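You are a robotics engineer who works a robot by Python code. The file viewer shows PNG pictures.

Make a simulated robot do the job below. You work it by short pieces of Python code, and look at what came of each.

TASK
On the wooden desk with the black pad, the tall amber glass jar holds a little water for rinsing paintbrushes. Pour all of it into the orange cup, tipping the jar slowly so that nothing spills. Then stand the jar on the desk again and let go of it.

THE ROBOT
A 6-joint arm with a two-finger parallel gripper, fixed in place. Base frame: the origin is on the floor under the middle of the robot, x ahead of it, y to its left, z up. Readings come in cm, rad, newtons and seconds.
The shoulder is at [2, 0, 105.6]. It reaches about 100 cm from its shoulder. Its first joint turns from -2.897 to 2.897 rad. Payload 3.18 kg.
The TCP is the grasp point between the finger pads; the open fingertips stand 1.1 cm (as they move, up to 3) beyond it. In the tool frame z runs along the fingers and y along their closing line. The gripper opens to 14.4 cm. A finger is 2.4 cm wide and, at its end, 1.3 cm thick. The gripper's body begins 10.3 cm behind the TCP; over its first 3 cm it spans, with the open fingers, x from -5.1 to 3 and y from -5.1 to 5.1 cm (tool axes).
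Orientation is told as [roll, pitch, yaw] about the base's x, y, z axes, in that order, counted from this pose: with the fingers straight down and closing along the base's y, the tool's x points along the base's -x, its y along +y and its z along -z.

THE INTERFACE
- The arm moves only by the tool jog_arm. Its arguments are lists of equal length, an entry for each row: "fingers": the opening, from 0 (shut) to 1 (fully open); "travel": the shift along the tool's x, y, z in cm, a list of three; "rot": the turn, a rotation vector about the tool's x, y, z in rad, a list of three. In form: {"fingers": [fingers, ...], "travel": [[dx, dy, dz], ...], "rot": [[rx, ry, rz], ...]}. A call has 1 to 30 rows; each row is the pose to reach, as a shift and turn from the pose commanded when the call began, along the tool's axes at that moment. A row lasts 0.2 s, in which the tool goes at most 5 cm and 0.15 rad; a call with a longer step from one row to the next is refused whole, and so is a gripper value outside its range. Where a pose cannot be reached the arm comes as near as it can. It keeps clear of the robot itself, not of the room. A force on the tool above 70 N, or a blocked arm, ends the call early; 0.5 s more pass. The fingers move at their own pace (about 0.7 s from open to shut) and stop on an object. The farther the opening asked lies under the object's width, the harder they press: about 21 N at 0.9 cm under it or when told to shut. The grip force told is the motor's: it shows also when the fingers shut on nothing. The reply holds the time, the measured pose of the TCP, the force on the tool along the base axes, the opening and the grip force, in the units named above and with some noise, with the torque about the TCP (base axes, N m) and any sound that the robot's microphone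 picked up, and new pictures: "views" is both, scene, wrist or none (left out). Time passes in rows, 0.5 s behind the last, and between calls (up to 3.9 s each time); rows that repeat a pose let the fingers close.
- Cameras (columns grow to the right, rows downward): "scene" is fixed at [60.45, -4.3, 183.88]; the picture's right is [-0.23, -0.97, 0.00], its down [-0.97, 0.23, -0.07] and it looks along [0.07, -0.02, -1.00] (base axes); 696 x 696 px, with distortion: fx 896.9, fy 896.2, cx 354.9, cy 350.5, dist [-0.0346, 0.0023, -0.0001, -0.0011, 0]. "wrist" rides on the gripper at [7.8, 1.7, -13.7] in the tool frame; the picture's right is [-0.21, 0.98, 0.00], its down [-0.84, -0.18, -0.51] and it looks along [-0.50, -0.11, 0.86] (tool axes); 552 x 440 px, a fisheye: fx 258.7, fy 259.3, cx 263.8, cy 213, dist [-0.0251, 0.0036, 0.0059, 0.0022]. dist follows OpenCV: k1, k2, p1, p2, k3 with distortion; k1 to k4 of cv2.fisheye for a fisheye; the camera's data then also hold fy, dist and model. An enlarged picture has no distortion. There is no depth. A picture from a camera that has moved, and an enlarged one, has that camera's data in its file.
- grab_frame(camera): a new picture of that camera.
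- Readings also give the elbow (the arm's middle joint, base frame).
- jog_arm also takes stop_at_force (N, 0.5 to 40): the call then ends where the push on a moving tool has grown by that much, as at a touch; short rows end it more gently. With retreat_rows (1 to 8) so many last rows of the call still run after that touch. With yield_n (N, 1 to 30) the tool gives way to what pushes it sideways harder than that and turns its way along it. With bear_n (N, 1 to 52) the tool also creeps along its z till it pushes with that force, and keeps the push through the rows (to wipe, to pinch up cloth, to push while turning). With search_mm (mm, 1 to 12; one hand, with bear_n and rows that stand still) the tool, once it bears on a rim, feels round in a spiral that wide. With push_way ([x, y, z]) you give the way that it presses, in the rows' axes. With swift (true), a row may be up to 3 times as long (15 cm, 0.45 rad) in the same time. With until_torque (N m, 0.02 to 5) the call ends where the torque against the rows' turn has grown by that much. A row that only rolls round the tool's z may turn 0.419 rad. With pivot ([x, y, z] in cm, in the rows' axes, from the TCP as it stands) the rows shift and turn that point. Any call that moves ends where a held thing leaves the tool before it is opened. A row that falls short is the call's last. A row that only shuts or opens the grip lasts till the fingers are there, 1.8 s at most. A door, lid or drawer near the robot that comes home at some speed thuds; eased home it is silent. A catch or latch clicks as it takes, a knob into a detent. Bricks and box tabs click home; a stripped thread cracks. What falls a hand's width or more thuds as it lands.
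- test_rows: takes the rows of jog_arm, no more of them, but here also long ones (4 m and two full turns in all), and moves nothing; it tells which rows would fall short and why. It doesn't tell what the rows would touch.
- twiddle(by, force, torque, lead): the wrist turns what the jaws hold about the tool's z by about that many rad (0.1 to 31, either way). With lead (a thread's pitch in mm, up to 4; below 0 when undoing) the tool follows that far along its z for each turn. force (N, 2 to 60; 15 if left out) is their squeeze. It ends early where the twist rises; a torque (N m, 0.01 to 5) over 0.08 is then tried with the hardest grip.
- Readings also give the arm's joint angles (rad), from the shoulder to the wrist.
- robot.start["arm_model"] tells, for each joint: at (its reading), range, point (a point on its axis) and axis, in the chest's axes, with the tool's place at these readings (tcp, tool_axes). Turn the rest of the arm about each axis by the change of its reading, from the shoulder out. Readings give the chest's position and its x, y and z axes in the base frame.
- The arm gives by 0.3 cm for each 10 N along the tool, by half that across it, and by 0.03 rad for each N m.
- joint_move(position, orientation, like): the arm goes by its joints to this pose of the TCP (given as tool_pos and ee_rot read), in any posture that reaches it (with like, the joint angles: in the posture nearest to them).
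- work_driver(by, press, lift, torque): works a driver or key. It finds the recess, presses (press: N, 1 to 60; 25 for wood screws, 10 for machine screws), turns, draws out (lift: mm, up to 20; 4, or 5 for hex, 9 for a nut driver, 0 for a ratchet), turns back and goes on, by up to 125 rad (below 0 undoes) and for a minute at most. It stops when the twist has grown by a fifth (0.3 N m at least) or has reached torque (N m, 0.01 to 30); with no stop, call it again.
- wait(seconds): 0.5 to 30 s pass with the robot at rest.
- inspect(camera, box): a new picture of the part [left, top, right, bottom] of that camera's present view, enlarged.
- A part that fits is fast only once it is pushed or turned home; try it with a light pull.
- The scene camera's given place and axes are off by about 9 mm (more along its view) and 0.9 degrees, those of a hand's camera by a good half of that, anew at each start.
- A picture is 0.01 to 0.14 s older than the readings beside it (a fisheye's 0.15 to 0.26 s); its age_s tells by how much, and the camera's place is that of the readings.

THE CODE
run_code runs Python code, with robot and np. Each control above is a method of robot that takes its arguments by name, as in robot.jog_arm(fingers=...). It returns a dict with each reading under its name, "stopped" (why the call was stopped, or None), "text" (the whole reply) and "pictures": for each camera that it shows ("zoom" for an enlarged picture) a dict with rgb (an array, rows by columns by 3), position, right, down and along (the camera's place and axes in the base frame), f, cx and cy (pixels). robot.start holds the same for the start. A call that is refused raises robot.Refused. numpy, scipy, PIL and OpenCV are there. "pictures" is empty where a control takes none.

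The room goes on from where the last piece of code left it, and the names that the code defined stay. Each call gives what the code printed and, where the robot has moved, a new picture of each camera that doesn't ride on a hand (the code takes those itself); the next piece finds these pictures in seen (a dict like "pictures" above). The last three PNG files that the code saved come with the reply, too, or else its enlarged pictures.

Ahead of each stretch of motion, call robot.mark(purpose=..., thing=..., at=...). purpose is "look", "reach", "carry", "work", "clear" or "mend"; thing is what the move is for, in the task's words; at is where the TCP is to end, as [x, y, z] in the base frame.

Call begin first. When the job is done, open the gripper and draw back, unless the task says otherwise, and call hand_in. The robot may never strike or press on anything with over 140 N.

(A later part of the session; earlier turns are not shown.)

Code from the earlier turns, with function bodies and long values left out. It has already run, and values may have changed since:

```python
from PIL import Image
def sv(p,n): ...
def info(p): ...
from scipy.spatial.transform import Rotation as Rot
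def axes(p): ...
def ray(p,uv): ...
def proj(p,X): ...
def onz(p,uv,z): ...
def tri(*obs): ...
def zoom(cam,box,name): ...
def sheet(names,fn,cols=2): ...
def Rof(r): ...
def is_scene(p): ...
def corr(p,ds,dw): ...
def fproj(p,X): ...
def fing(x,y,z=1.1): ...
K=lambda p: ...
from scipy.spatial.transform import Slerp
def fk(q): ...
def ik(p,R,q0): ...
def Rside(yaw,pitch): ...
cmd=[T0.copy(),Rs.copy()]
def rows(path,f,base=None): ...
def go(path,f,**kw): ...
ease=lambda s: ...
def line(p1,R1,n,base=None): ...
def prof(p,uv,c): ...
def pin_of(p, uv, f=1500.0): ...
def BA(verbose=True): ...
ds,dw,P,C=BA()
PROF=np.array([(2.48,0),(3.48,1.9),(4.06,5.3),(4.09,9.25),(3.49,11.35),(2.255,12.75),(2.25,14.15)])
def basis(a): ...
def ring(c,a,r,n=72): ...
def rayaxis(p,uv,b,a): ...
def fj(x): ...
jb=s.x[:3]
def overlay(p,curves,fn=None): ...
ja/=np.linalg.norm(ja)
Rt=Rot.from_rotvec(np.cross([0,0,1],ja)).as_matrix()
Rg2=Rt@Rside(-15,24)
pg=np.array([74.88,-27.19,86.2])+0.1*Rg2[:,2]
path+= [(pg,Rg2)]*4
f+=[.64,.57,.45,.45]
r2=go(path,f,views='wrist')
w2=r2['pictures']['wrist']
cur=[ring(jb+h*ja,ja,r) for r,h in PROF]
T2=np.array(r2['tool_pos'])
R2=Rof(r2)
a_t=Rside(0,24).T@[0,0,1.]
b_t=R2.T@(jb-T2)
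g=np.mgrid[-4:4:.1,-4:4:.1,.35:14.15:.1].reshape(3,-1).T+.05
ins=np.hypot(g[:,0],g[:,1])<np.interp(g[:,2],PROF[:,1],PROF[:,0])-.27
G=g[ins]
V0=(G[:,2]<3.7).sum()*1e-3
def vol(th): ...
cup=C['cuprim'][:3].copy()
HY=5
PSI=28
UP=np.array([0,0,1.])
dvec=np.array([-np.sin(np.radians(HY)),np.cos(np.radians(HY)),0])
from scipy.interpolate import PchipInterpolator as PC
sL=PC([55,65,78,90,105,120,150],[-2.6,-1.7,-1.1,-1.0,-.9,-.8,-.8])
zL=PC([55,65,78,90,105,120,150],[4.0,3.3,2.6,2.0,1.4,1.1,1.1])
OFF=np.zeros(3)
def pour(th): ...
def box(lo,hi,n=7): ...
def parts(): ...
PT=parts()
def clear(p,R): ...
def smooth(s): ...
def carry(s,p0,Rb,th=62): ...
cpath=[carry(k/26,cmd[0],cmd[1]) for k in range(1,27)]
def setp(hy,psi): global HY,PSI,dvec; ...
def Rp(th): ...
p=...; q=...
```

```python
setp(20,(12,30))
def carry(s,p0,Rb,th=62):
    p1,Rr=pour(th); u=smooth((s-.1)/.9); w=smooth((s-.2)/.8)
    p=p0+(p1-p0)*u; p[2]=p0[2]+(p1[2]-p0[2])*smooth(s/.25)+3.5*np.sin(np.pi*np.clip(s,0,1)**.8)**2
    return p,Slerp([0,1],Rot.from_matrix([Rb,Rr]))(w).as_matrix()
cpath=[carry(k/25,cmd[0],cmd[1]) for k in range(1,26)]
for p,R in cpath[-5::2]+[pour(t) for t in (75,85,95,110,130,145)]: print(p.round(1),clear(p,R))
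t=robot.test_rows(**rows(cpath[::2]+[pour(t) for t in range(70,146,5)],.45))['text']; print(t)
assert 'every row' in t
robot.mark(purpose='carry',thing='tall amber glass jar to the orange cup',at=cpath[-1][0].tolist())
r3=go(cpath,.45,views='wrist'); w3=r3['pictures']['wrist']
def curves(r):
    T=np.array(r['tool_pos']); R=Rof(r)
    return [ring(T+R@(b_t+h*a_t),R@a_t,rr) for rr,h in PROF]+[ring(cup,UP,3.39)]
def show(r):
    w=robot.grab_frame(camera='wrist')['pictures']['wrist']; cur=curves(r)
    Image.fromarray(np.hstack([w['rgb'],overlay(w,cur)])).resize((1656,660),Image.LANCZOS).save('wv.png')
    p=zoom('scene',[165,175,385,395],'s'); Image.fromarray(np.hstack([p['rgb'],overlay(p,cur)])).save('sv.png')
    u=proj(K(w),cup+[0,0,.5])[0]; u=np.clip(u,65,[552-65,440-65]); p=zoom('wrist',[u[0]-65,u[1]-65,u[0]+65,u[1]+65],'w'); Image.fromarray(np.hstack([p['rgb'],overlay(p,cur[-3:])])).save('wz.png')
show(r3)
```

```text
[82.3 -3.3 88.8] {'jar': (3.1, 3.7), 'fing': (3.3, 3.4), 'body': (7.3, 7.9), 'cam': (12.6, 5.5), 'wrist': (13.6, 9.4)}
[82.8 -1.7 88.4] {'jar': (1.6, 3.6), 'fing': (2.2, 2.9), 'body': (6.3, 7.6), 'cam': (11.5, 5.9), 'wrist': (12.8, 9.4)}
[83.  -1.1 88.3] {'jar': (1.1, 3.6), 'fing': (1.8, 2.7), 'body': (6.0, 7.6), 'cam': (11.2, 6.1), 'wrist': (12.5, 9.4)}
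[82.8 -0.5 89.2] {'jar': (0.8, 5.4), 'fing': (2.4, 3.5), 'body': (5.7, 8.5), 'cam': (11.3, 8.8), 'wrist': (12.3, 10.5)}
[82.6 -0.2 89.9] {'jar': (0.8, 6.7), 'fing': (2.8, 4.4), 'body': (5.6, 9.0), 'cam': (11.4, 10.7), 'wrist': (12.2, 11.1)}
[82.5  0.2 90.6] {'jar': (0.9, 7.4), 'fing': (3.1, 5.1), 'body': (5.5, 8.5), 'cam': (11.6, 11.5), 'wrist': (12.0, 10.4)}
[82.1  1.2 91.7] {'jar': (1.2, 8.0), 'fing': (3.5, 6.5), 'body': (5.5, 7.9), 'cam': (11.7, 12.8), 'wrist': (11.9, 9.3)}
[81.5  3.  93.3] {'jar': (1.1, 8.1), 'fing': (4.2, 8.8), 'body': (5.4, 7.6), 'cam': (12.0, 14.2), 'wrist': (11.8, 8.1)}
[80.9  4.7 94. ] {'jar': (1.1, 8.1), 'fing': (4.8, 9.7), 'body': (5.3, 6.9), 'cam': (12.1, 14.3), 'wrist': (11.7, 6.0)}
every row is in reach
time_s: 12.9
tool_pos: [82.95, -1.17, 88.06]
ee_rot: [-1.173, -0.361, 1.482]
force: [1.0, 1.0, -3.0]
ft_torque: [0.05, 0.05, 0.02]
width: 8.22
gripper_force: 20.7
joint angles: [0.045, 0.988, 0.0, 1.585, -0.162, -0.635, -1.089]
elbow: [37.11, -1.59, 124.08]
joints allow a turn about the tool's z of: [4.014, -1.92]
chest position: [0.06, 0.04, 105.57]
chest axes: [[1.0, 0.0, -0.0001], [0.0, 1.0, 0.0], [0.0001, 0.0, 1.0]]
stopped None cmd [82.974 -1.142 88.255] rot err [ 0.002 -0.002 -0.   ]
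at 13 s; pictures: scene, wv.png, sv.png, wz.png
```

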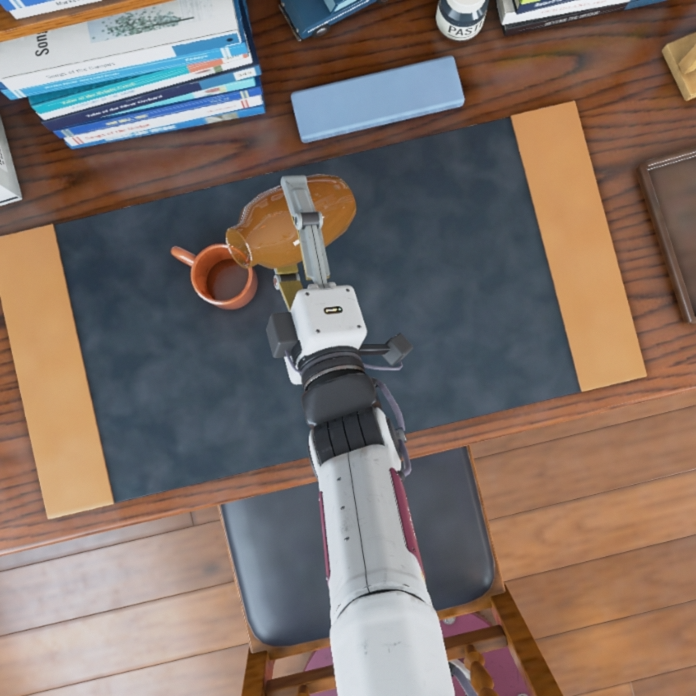

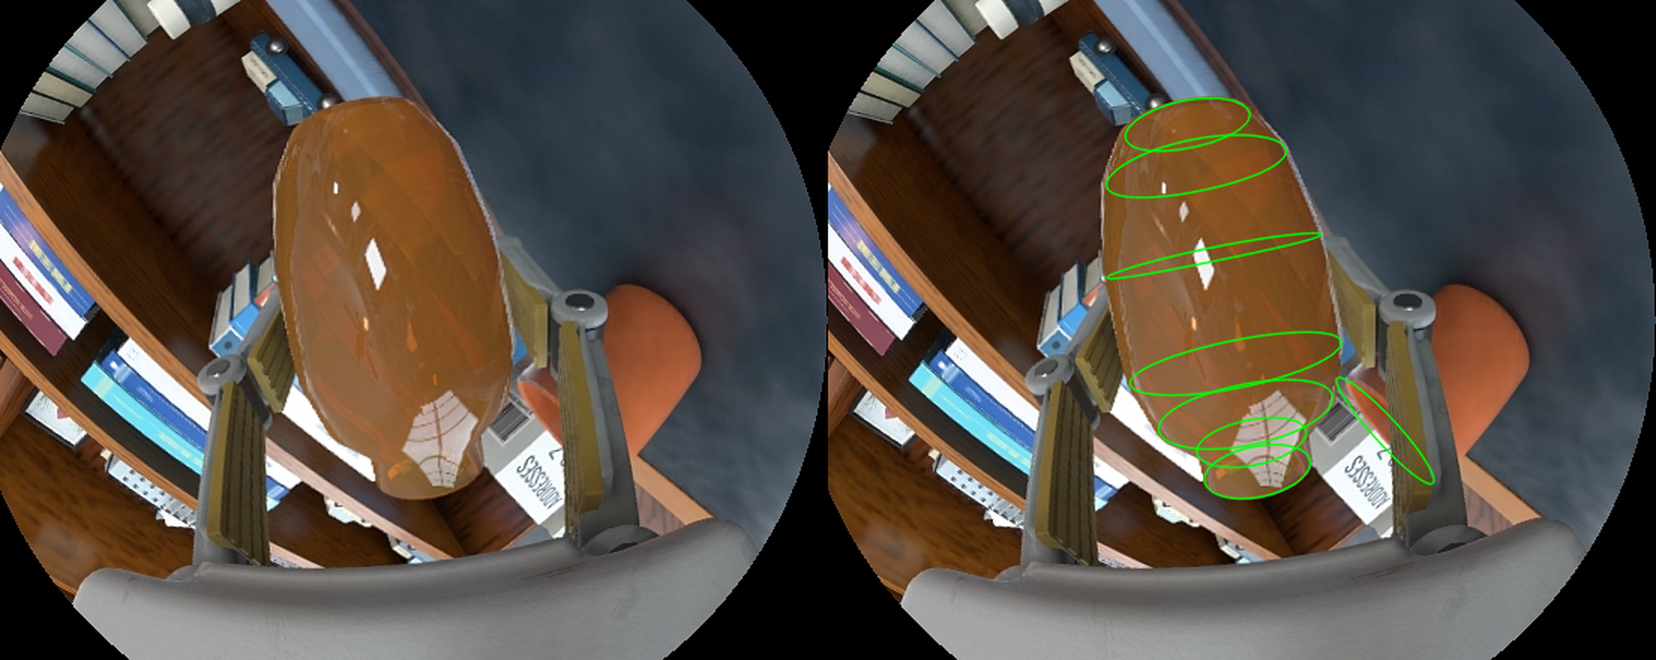

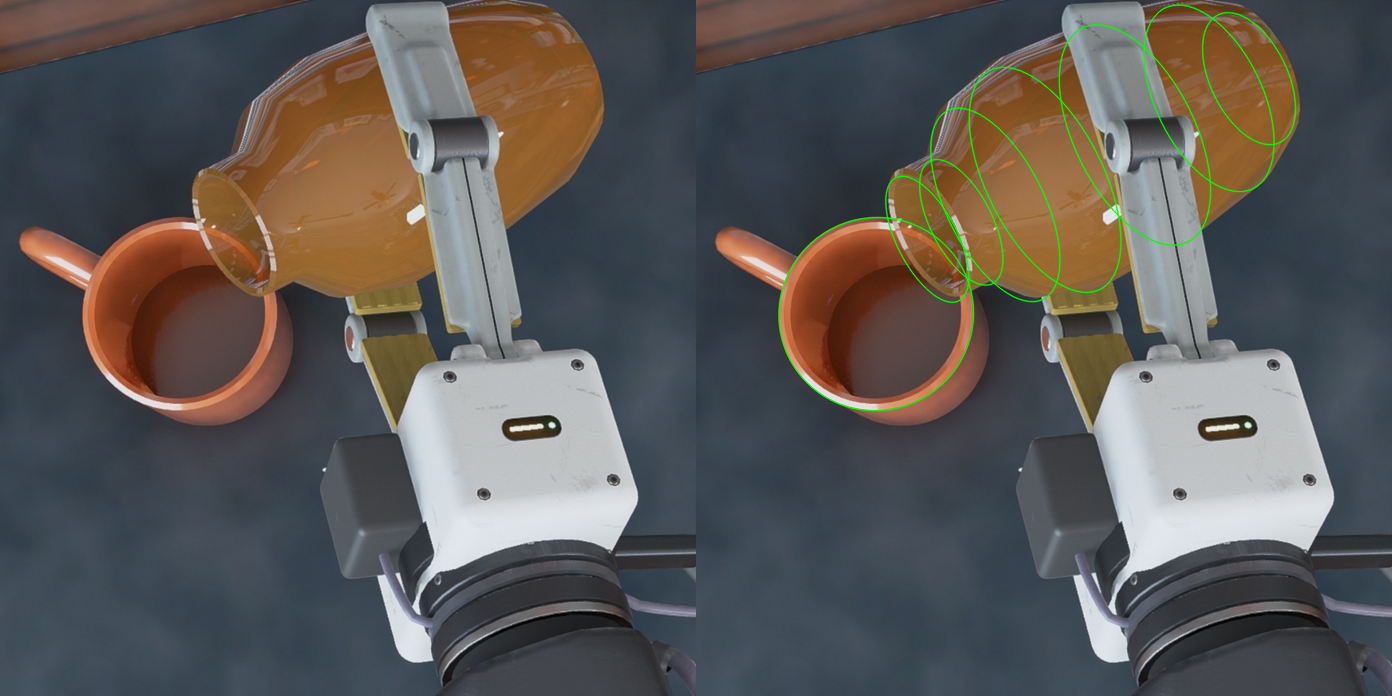

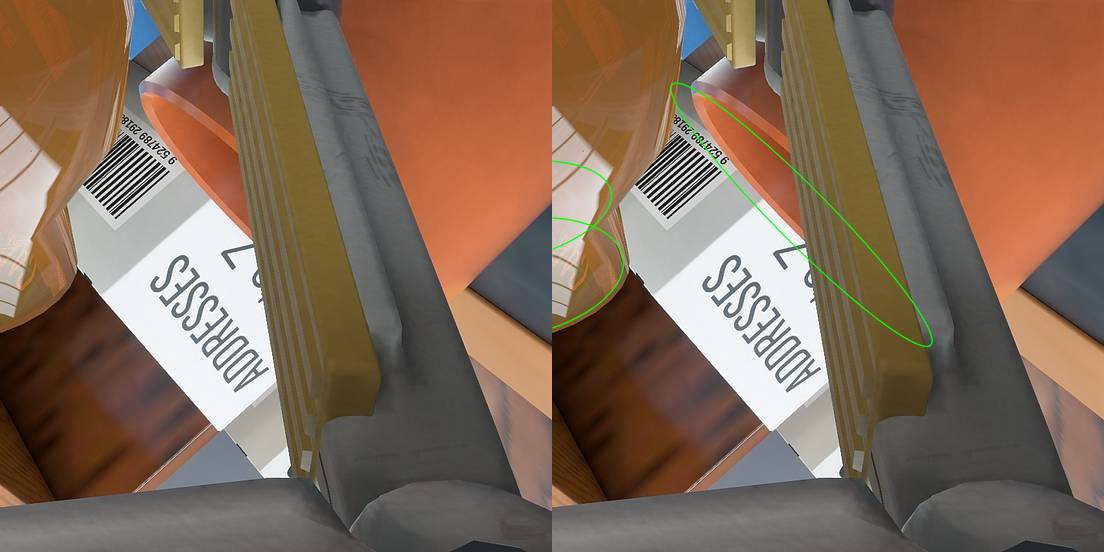

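```python
ths=PC([0,4,10,20],[62,66.5,77,84])(np.arange(1,21)); path=[]
for k,th in enumerate(ths):
    OFF=np.array([-.27,0,0])*smooth((k+1)/10); path.append(pour(th))
robot.mark(purpose='work',thing='pour the water from the amber jar into the orange cup',at=pour(145)[0].tolist())
r4=go(path,.45); show(r4)
```

```text
time_s: 17.0
tool_pos: [82.41, -0.38, 89.8]
ee_rot: [-1.257, 0.02, 1.523]
force: [-0.3, 0.2, -2.9]
ft_torque: [0.04, -0.03, -0.03]
width: 8.22
gripper_force: 21.0
joint angles: [-0.019, 0.965, 0.0, 1.635, 0.106, -0.717, -1.646]
elbow: [36.85, 0.77, 124.93]
joints allow a turn about the tool's z of: [4.538, -1.222]
chest position: [0.06, 0.04, 105.57]
chest axes: [[1.0, 0.0, -0.0001], [0.0, 1.0, 0.0], [0.0001, 0.0, 1.0]]
stopped None cmd [82.385 -0.262 89.817] rot err [ 0.003 -0.001  0.003]
at 18 s; pictures: scene, wv.png, sv.png, wz.png
```

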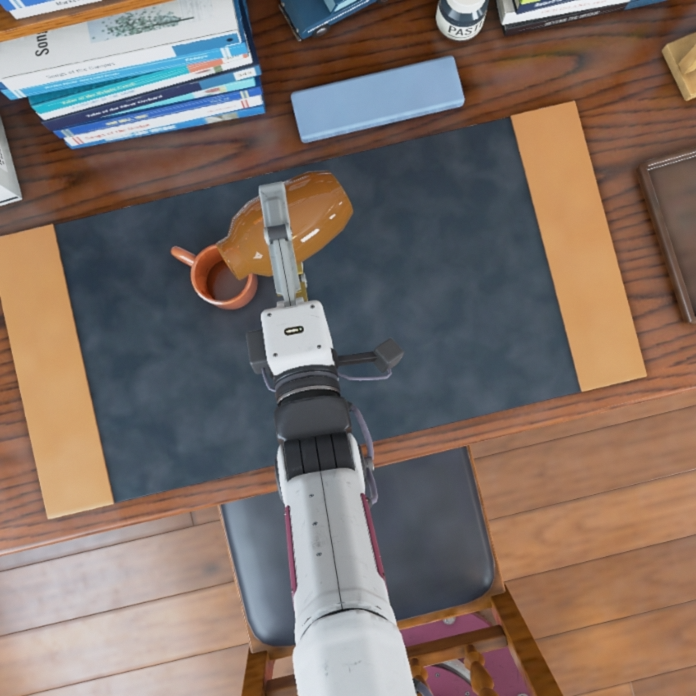

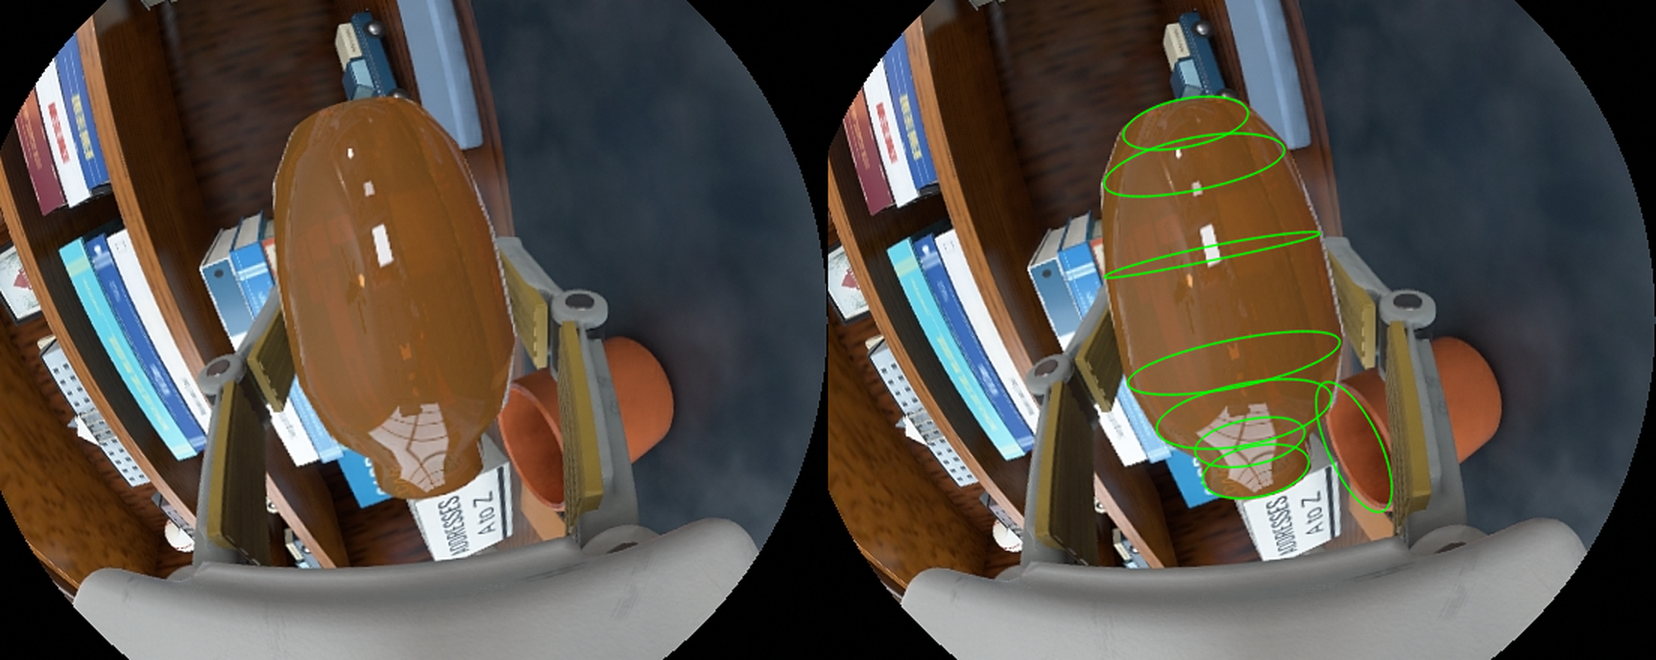

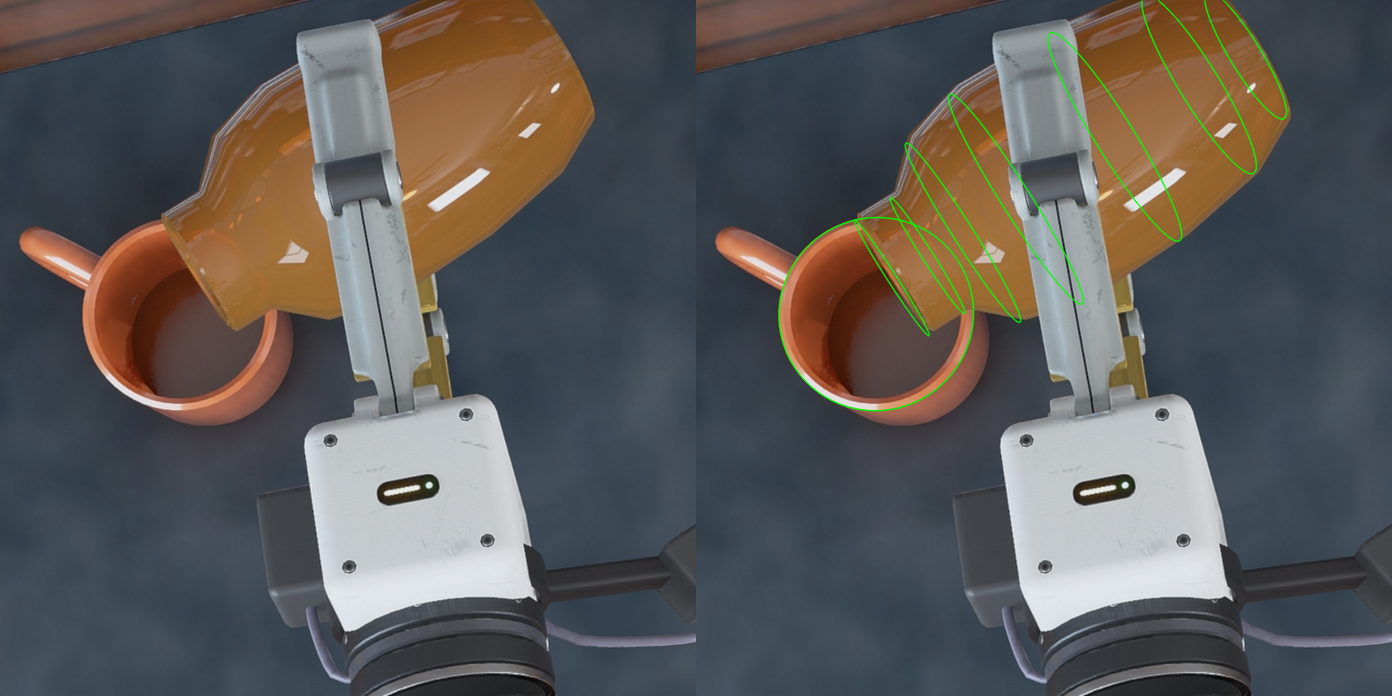

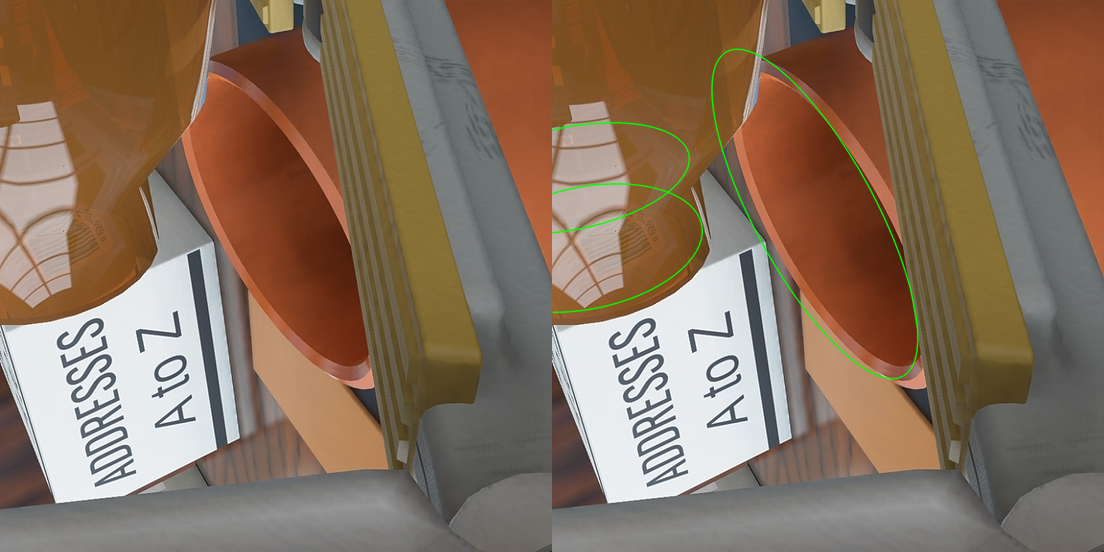

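```python
ths=PC([0,15,30],[84,88.8,94])(np.arange(1,31)); path=[]
for k,th in enumerate(ths):
    OFF=np.array([-.27,0,0])+.2*dvec*smooth((k+1)/10); path.append(pour(th))
r5=go(path,.45,views='wrist'); sv(r5['pictures']['wrist'],'w5.png'); show(r5)
```

```text
time_s: 24.9
tool_pos: [82.07, 0.45, 90.32]
ee_rot: [-1.293, 0.196, 1.515]
force: [-0.5, 0.3, -2.8]
ft_torque: [0.01, 0.02, 0.01]
width: 8.22
gripper_force: 21.1
joint angles: [-0.059, 0.967, 0.0, 1.649, 0.236, -0.785, -1.895]
elbow: [36.45, 2.17, 124.62]
joints allow a turn about the tool's z of: [4.887, -1.047]
chest position: [0.06, 0.04, 105.57]
chest axes: [[1.0, 0.0, -0.0001], [0.0, 1.0, 0.0], [0.0001, 0.0, 1.0]]
stopped None cmd [82.166  0.343 90.554] rot err [ 0.002 -0.003 -0.002]
at 26 s; pictures: scene, wv.png, sv.png, wz.png
```

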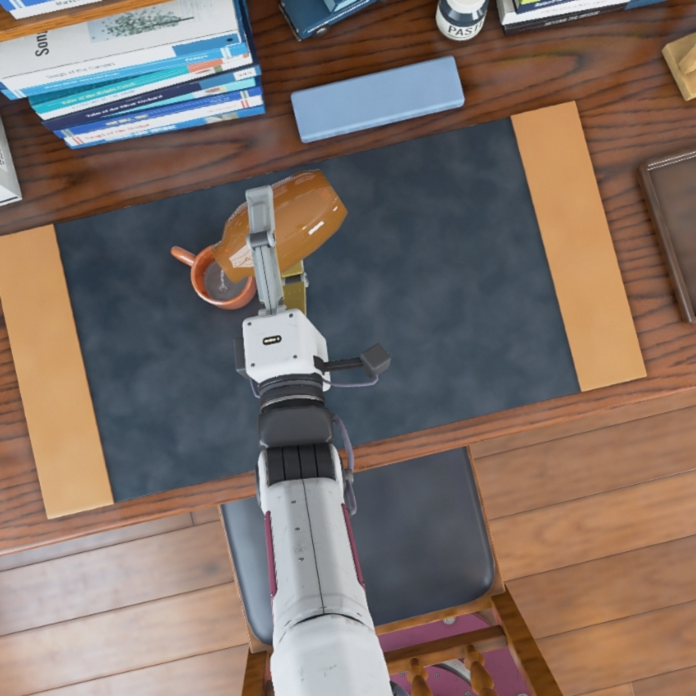

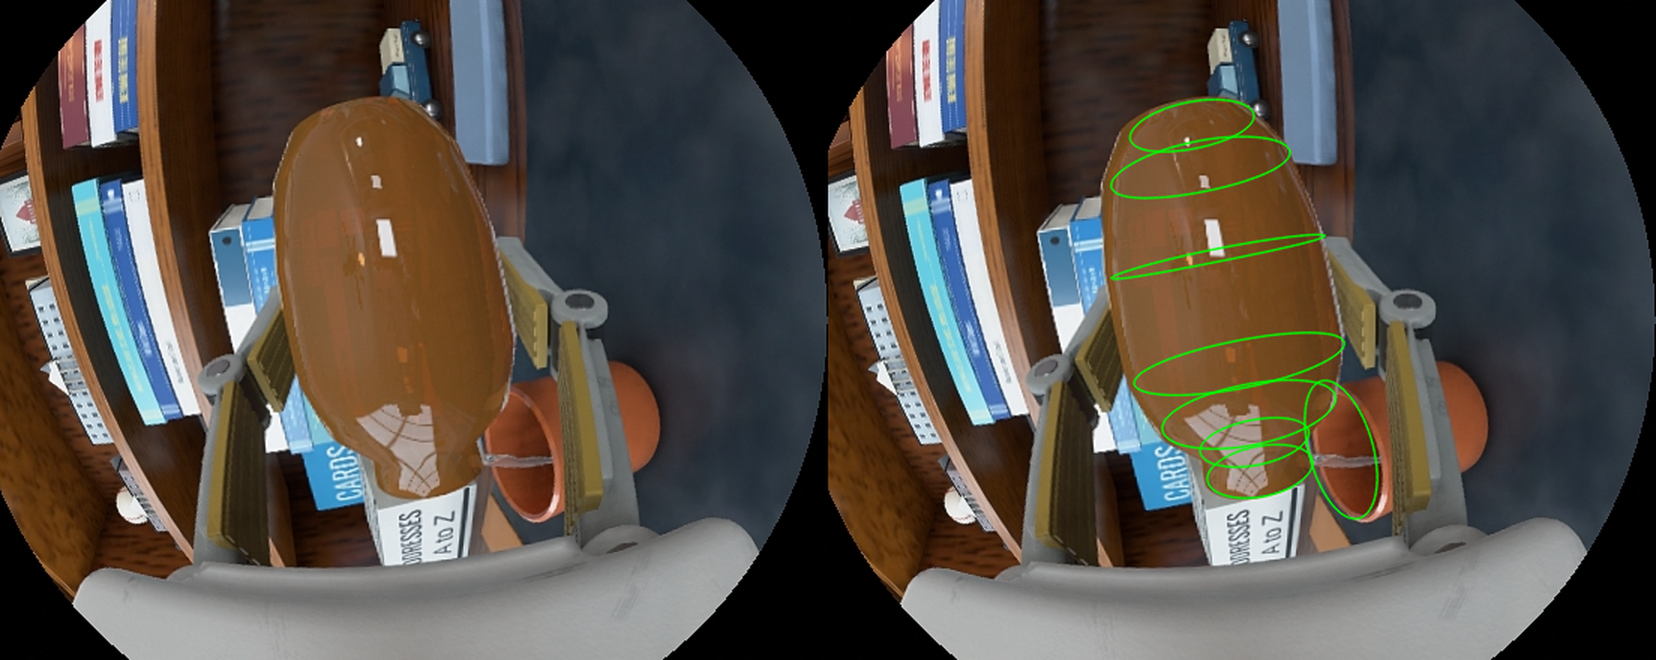

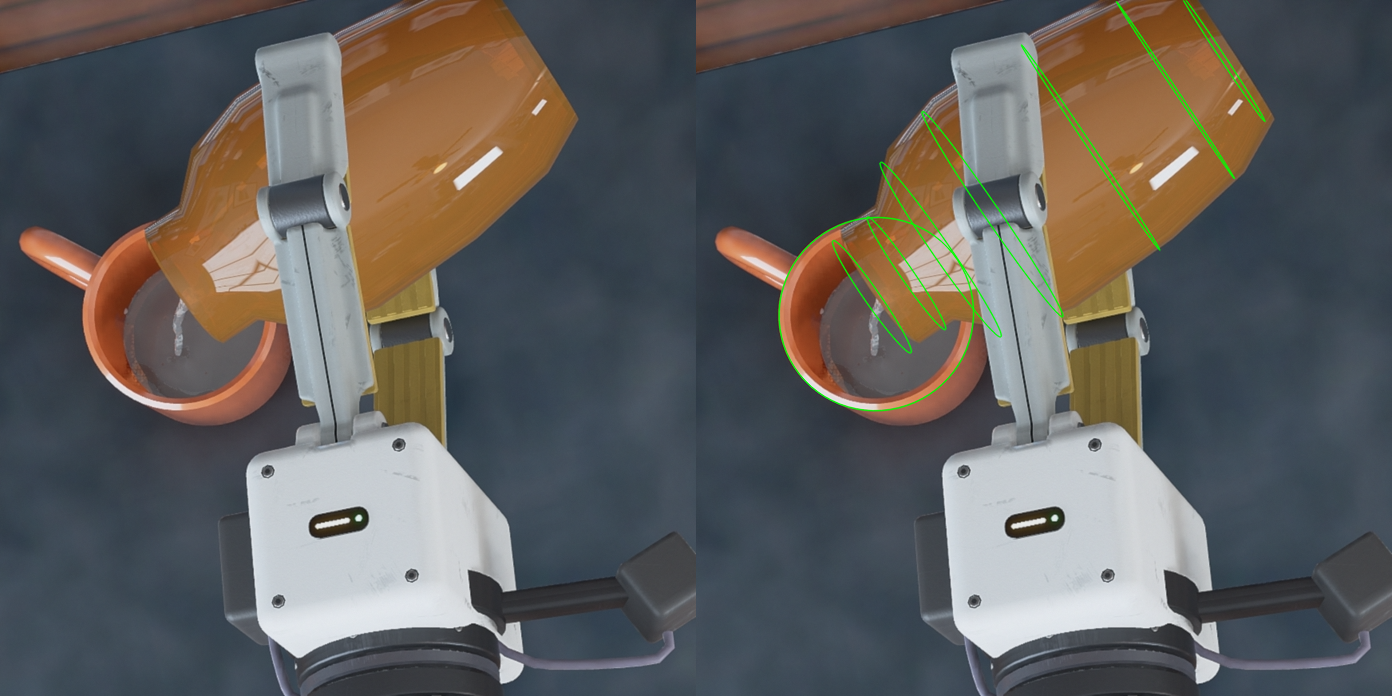

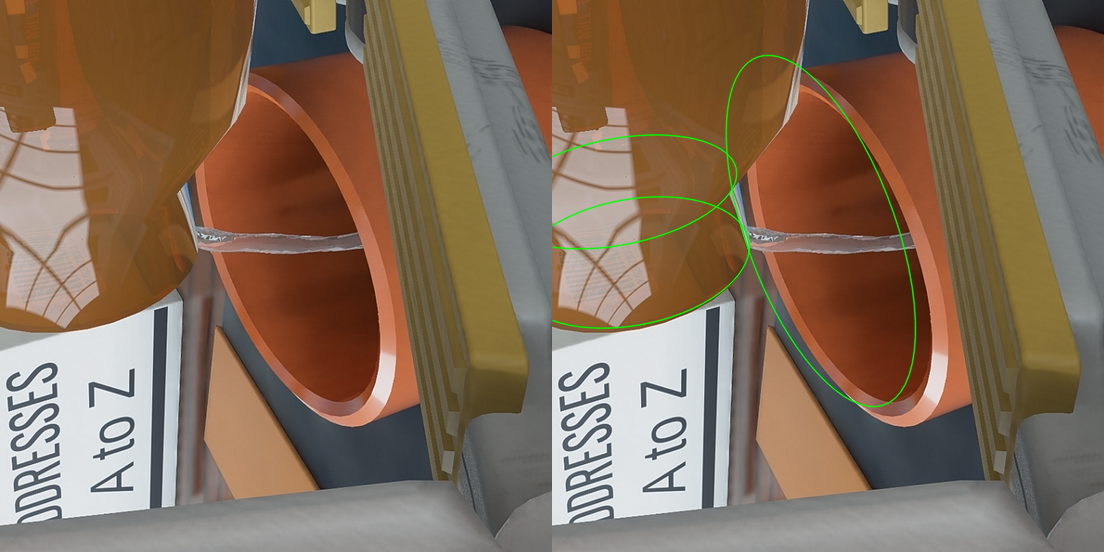

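```python
ths=PC([0,15,30,42,54,57],[94,100.5,111,127,143.8,145])(np.arange(1,58))
r6=go([pour(t) for t in ths[:30]],.45)
assert not r6['stopped'] and abs(r6['width']-8.22)<.15
r7=go([pour(t) for t in ths[30:]]+[pour(145)]*3,.45); show(r7)
```

```text
time_s: 35.9
tool_pos: [81.76, 1.41, 91.74]
ee_rot: [-1.357, 0.494, 1.482]
force: [0.2, 1.1, -1.6]
ft_torque: [0.02, 0.0, 0.02]
width: 8.22
gripper_force: 20.7
joint angles: [-0.117, 0.981, 0.0, 1.656, 0.387, -0.909, -2.262]
elbow: [36.58, 3.87, 124.53]
joints allow a turn about the tool's z of: [5.236, -0.698]
chest position: [0.06, 0.04, 105.57]
chest axes: [[1.0, 0.0, -0.0001], [0.0, 1.0, 0.0], [0.0001, 0.0, 1.0]]
stopped None cmd [81.75   1.488 91.813] rot err [0.001 0.002 0.001]
time_s: 42.0
tool_pos: [80.77, 4.69, 93.98]
ee_rot: [-1.717, 1.045, 1.137]
force: [-0.2, 0.0, -1.4]
mean force: [-0.17, 0.05, -2.41]
ft_torque: [0.01, 0.01, -0.01]
width: 8.22
gripper_force: 20.9
joint angles: [-0.236, 1.087, 0.0, 1.6, 0.572, -1.257, -2.862]
elbow: [37.54, 8.62, 120.61]
joints allow a turn about the tool's z of: [5.76, 0.0]
chest position: [0.05, 0.04, 105.57]
chest axes: [[1.0, 0.0, -0.0001], [0.0, 1.0, 0.0], [0.0001, 0.0, 1.0]]
stopped None cmd [80.53   4.854 94.027] rot err [-0.001 -0.002 -0.001]
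at 42 s; pictures: scene, wv.png, sv.png, wz.png
```

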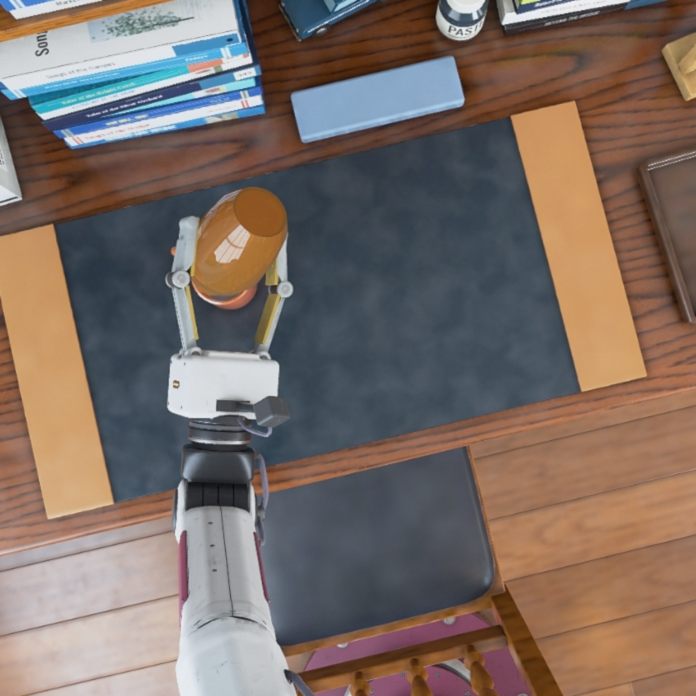

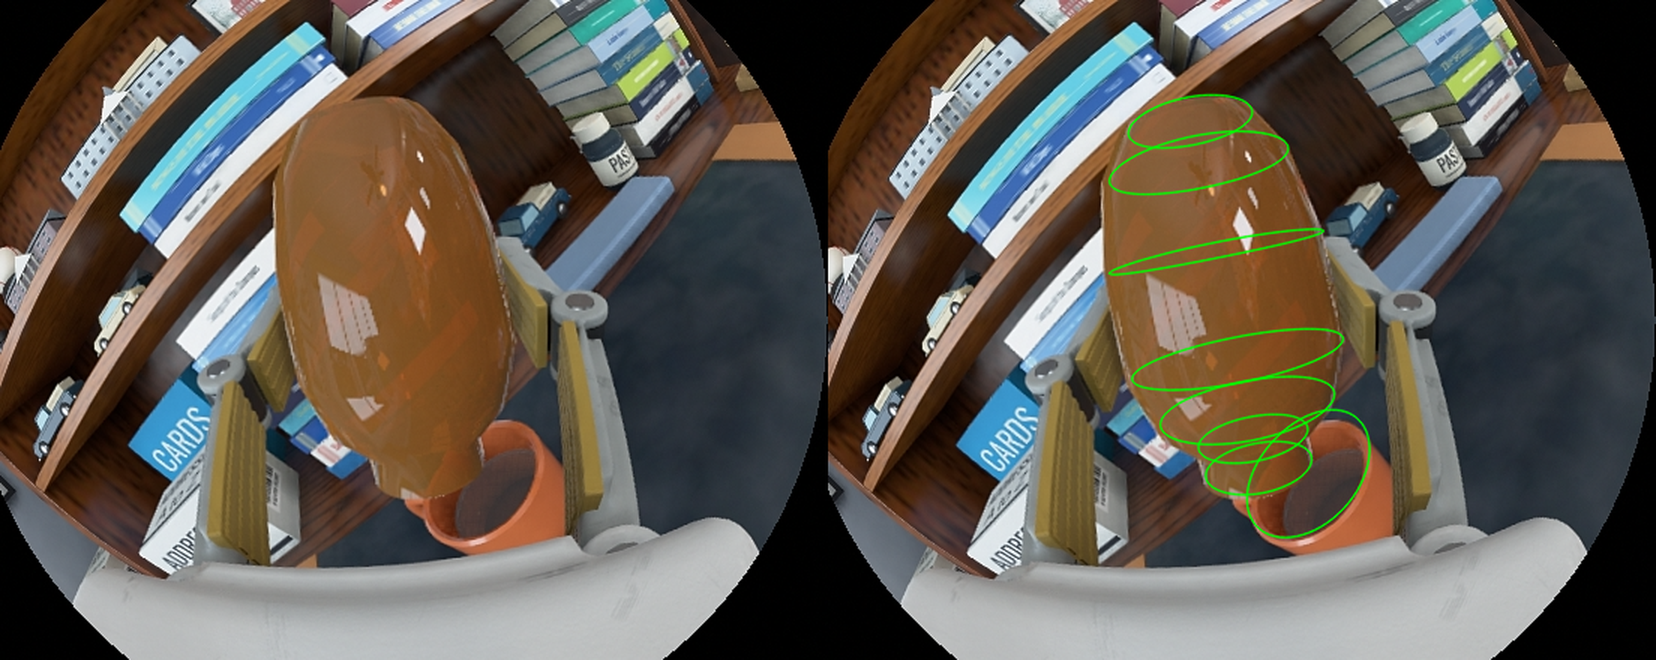

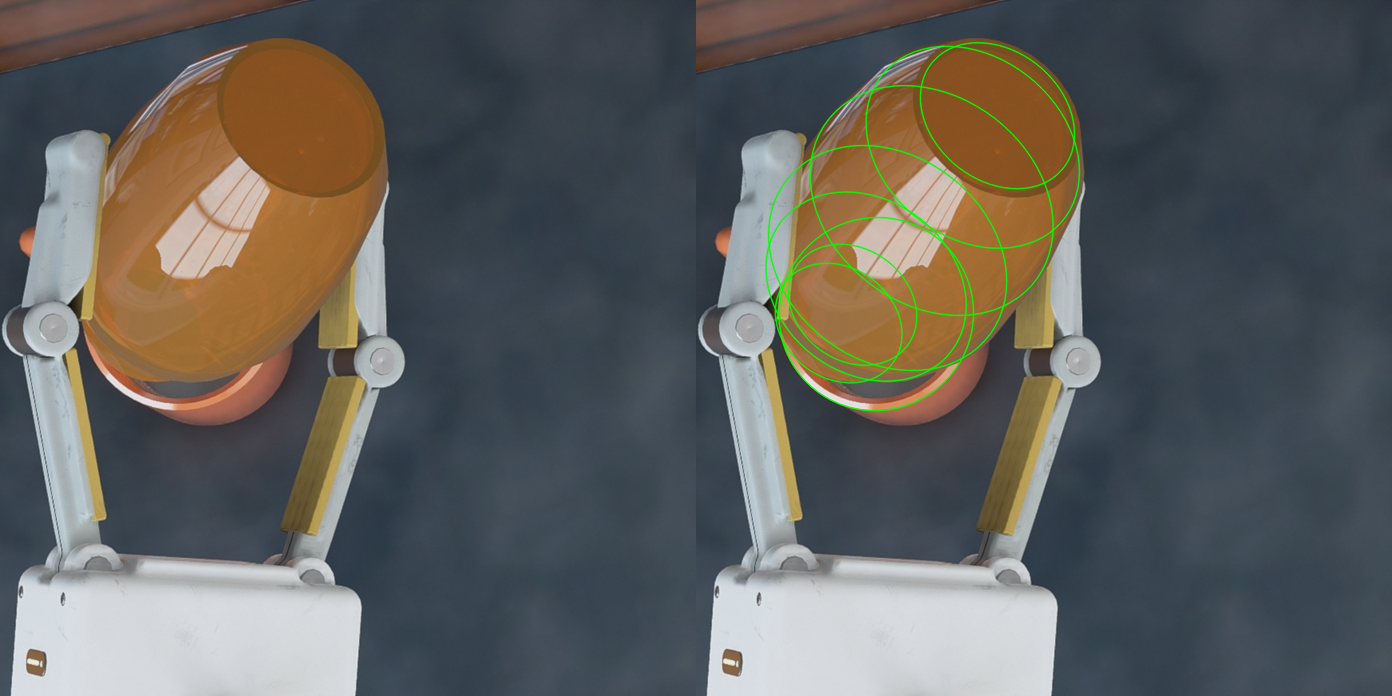

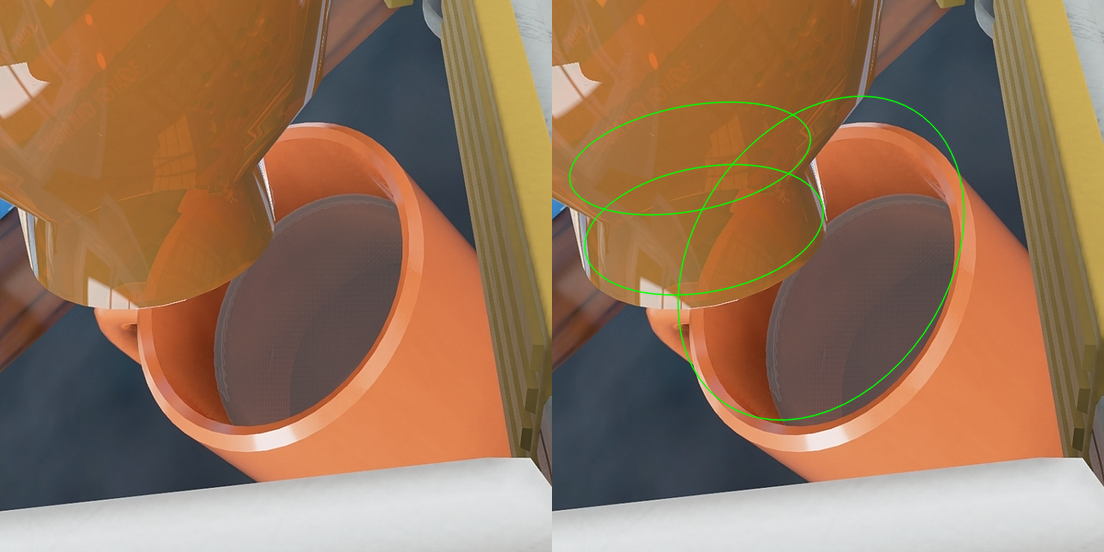

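```python
Rpl=Rside(-15,24); ppl=np.array([75.1,-25.6,86.04]); pab=ppl+[0,0,1.0]
def trap(s,a=.2):
    s=np.clip(s,0,1); v=1/(1-a)
    return v*s*s/(2*a) if s<a else (1-v*(1-s)**2/(2*a) if s>1-a else v*(s-a/2))
key=[145,125,105,85]; Rk=[Rp(t) for t in key]+[Rpl]
ang=np.r_[0,np.cumsum([Rot.from_matrix(Rk[i].T@Rk[i+1]).magnitude() for i in range(4)])]; print(ang); ang/=ang[-1]
from scipy.spatial.transform import RotationSpline
from scipy.interpolate import CubicSpline
rs=RotationSpline(ang,Rot.from_matrix(Rk))
ps=PC(np.r_[ang[:4],.72,.92,1],[pour(145)[0],pour(125)[0]+[0,-.2,.7],pour(105)[0]+[-.4,-1.3,1.7],pour(85)[0]+[-1.4,-4.8,2.8],[78,-16,91.3],[75.7,-23.9,89],pab])
back=[(ps(trap(k/30)),rs(trap(k/30)).as_matrix()) for k in range(1,31)]
q=np.array(r7['joint angles'])
for p,R in back[1::2]:
    q=ik(p,R,q); print(p.round(1),round(np.degrees(np.arccos(min(1,(R@a_t)[2])))),q.round(2),clear(p,R))
print(max(Rot.from_matrix(back[i][1].T@back[i+1][1]).magnitude() for i in range(29)))
print(robot.test_rows(**rows(back,.45))['text'])
```

```text
[0.    0.357 0.713 1.07  2.765]
[80.6  4.6 94. ] 143 [-0.23  1.07  0.    1.61  0.57 -1.23 -2.83] {'jar': (1.1, 8.1), 'fing': (4.7, 9.7), 'body': (5.6, 7.1), 'cam': (12.3, 14.4), 'wrist': (12.0, 6.5)}
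[80.9  3.9 93.9] 136 [-0.21  1.04  0.    1.63  0.55 -1.16 -2.73] {'jar': (1.3, 8.3), 'fing': (4.6, 9.7), 'body': (5.7, 7.7), 'cam': (12.3, 14.7), 'wrist': (12.1, 7.9)}
[81.3  2.6 93.6] 126 [-0.17  1.    0.    1.65  0.49 -1.04 -2.54] {'jar': (1.8, 8.8), 'fing': (4.5, 9.0), 'body': (6.0, 8.3), 'cam': (12.5, 14.6), 'wrist': (12.3, 9.1)}
[81.5  0.9 93.3] 113 [-0.11  0.95  0.    1.68  0.4  -0.91 -2.3 ] {'jar': (2.5, 9.5), 'fing': (4.8, 8.1), 'body': (6.5, 9.2), 'cam': (13.1, 14.3), 'wrist': (12.8, 10.5)}
[81.5 -1.3 93. ] 100 [-0.04  0.92  0.    1.69  0.24 -0.8  -2.01] {'jar': (3.5, 9.6), 'fing': (5.7, 7.4), 'body': (7.6, 10.3), 'cam': (14.3, 13.9), 'wrist': (13.8, 12.1)}
[81.  -4.4 92.7] 87 [ 0.05  0.89  0.    1.71  0.03 -0.72 -1.67] {'jar': (5.2, 9.6), 'fing': (7.5, 7.2), 'body': (9.7, 11.6), 'cam': (16.4, 13.6), 'wrist': (15.6, 13.7)}
[80.4 -7.2 92.5] 75 [ 0.12  0.88  0.    1.71 -0.13 -0.69 -1.34] {'jar': (7.5, 8.7), 'fing': (9.0, 6.8), 'body': (11.6, 11.6), 'cam': (18.3, 11.8), 'wrist': (17.3, 13.6)}
[ 79.7 -10.   92.2] 63 [ 0.17  0.88  0.    1.72 -0.21 -0.7  -1.08] {'jar': (10.1, 7.6), 'fing': (10.6, 6.6), 'body': (13.4, 11.0), 'cam': (19.8, 9.5), 'wrist': (18.8, 12.6)}
[ 78.9 -12.7  91.8] 52 [ 0.21  0.88  0.    1.73 -0.22 -0.72 -0.86] {'jar': (12.7, 6.4), 'fing': (12.4, 6.6), 'body': (15.2, 10.6), 'cam': (21.1, 7.5), 'wrist': (20.3, 11.8)}
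[ 78.1 -15.6  91.4] 41 [ 0.25  0.88  0.    1.74 -0.2  -0.73 -0.66] {'jar': (15.7, 5.2), 'fing': (14.4, 6.7), 'body': (17.3, 10.4), 'cam': (22.3, 5.9), 'wrist': (21.8, 11.3)}
[ 77.2 -19.   90.7] 29 [ 0.29  0.89  0.    1.75 -0.17 -0.72 -0.46] {'jar': (19.1, 4.1), 'fing': (17.1, 6.8), 'body': (20.0, 10.3), 'cam': (23.9, 4.7), 'wrist': (23.8, 11.0)}
[ 76.2 -22.5  89.7] 18 [ 0.33  0.9   0.    1.74 -0.16 -0.7  -0.25] {'jar': (22.6, 3.0), 'fing': (20.2, 6.8), 'body': (23.2, 10.2), 'cam': (25.7, 3.9), 'wrist': (26.3, 10.9)}
[ 75.5 -24.5  88.5] 8 [ 0.36  0.92  0.    1.73 -0.16 -0.68 -0.07] {'jar': (24.8, 2.0), 'fing': (22.2, 6.4), 'body': (25.0, 10.1), 'cam': (26.5, 3.4), 'wrist': (27.7, 10.8)}
[ 75.2 -25.4  87.4] 2 [ 0.37  0.93  0.    1.72 -0.16 -0.67  0.04] {'jar': (25.7, 1.1), 'fing': (23.0, 5.9), 'body': (25.4, 9.7), 'cam': (26.8, 2.9), 'wrist': (28.0, 10.5)}
[ 75.1 -25.6  87. ] 0 [ 0.37  0.94  0.    1.71 -0.16 -0.67  0.08] {'jar': (25.9, 0.8), 'fing': (23.1, 5.7), 'body': (25.5, 9.5), 'cam': (26.9, 2.7), 'wrist': (28.0, 10.4)}
0.11988675746127274
every row is in reach
at 42 s; pictures: scene
```

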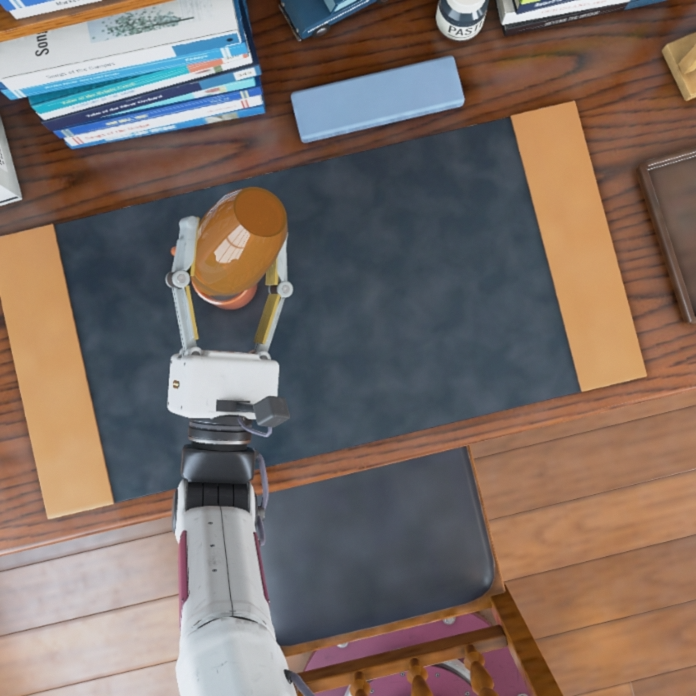

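```python
robot.mark(purpose='carry',thing='tall amber glass jar back onto the desk',at=ppl.tolist())
r8=go(back,.45)
assert not r8['stopped']
r9=go([(pab-[0,0,d],Rpl) for d in (.25,.5,.7,.85,1.0,1.1,1.2)],.45,stop_at_force=3,views='wrist')
w=r9['pictures']['wrist']; Image.fromarray(w['rgb']).resize((1104,880),Image.LANCZOS).save('wv.png')
zoom('scene',[450,180,600,330],'a'); zoom('scene',[150,200,300,350],'b'); sheet(['a','b'],'sh.png')
```

```text
time_s: 48.6
tool_pos: [75.18, -25.68, 86.99]
ee_rot: [0.001, -1.154, -0.265]
force: [-0.5, 0.3, -2.7]
ft_torque: [-0.01, 0.0, 0.0]
width: 8.22
gripper_force: 20.9
joint angles: [0.372, 0.942, 0.0, 1.709, -0.164, -0.668, 0.084]
elbow: [33.98, -12.68, 125.74]
joints allow a turn about the tool's z of: [2.793, -2.967]
chest position: [0.05, 0.04, 105.57]
chest axes: [[1.0, 0.0, 0.0], [0.0, 1.0, 0.0], [0.0, 0.0, 1.0]]
stopped None cmd [ 75.1  -25.6   87.04] rot err [-0.    -0.002 -0.002]
time_s: 50.8
tool_pos: [75.1, -25.69, 85.92]
ee_rot: [0.005, -1.156, -0.268]
force: [0.1, -1.0, -0.6]
ft_torque: [0.04, -0.02, -0.04]
width: 8.22
gripper_force: 20.9
joint angles: [0.372, 0.963, 0.0, 1.705, -0.161, -0.686, 0.082]
elbow: [34.25, -12.58, 124.59]
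joints allow a turn about the tool's z of: [2.793, -2.967]
chest position: [0.05, 0.04, 105.57]
chest axes: [[1.0, 0.0, 0.0], [0.0, 1.0, 0.0], [0.0, 0.0, 1.0]]
stopped in row 7: the force on the tool changed by as much as was asked; the commanded pose now lies on the row's line, as far along as the tool got
stopped stopped in row 7: the force on the tool changed by as much as was asked; the commanded pose now lies on the row's line, as far along as the tool got cmd [ 75.1  -25.69  85.92] rot err [0. 0. 0.]
at 51 s; pictures: scene, wv.png, sh.png
```

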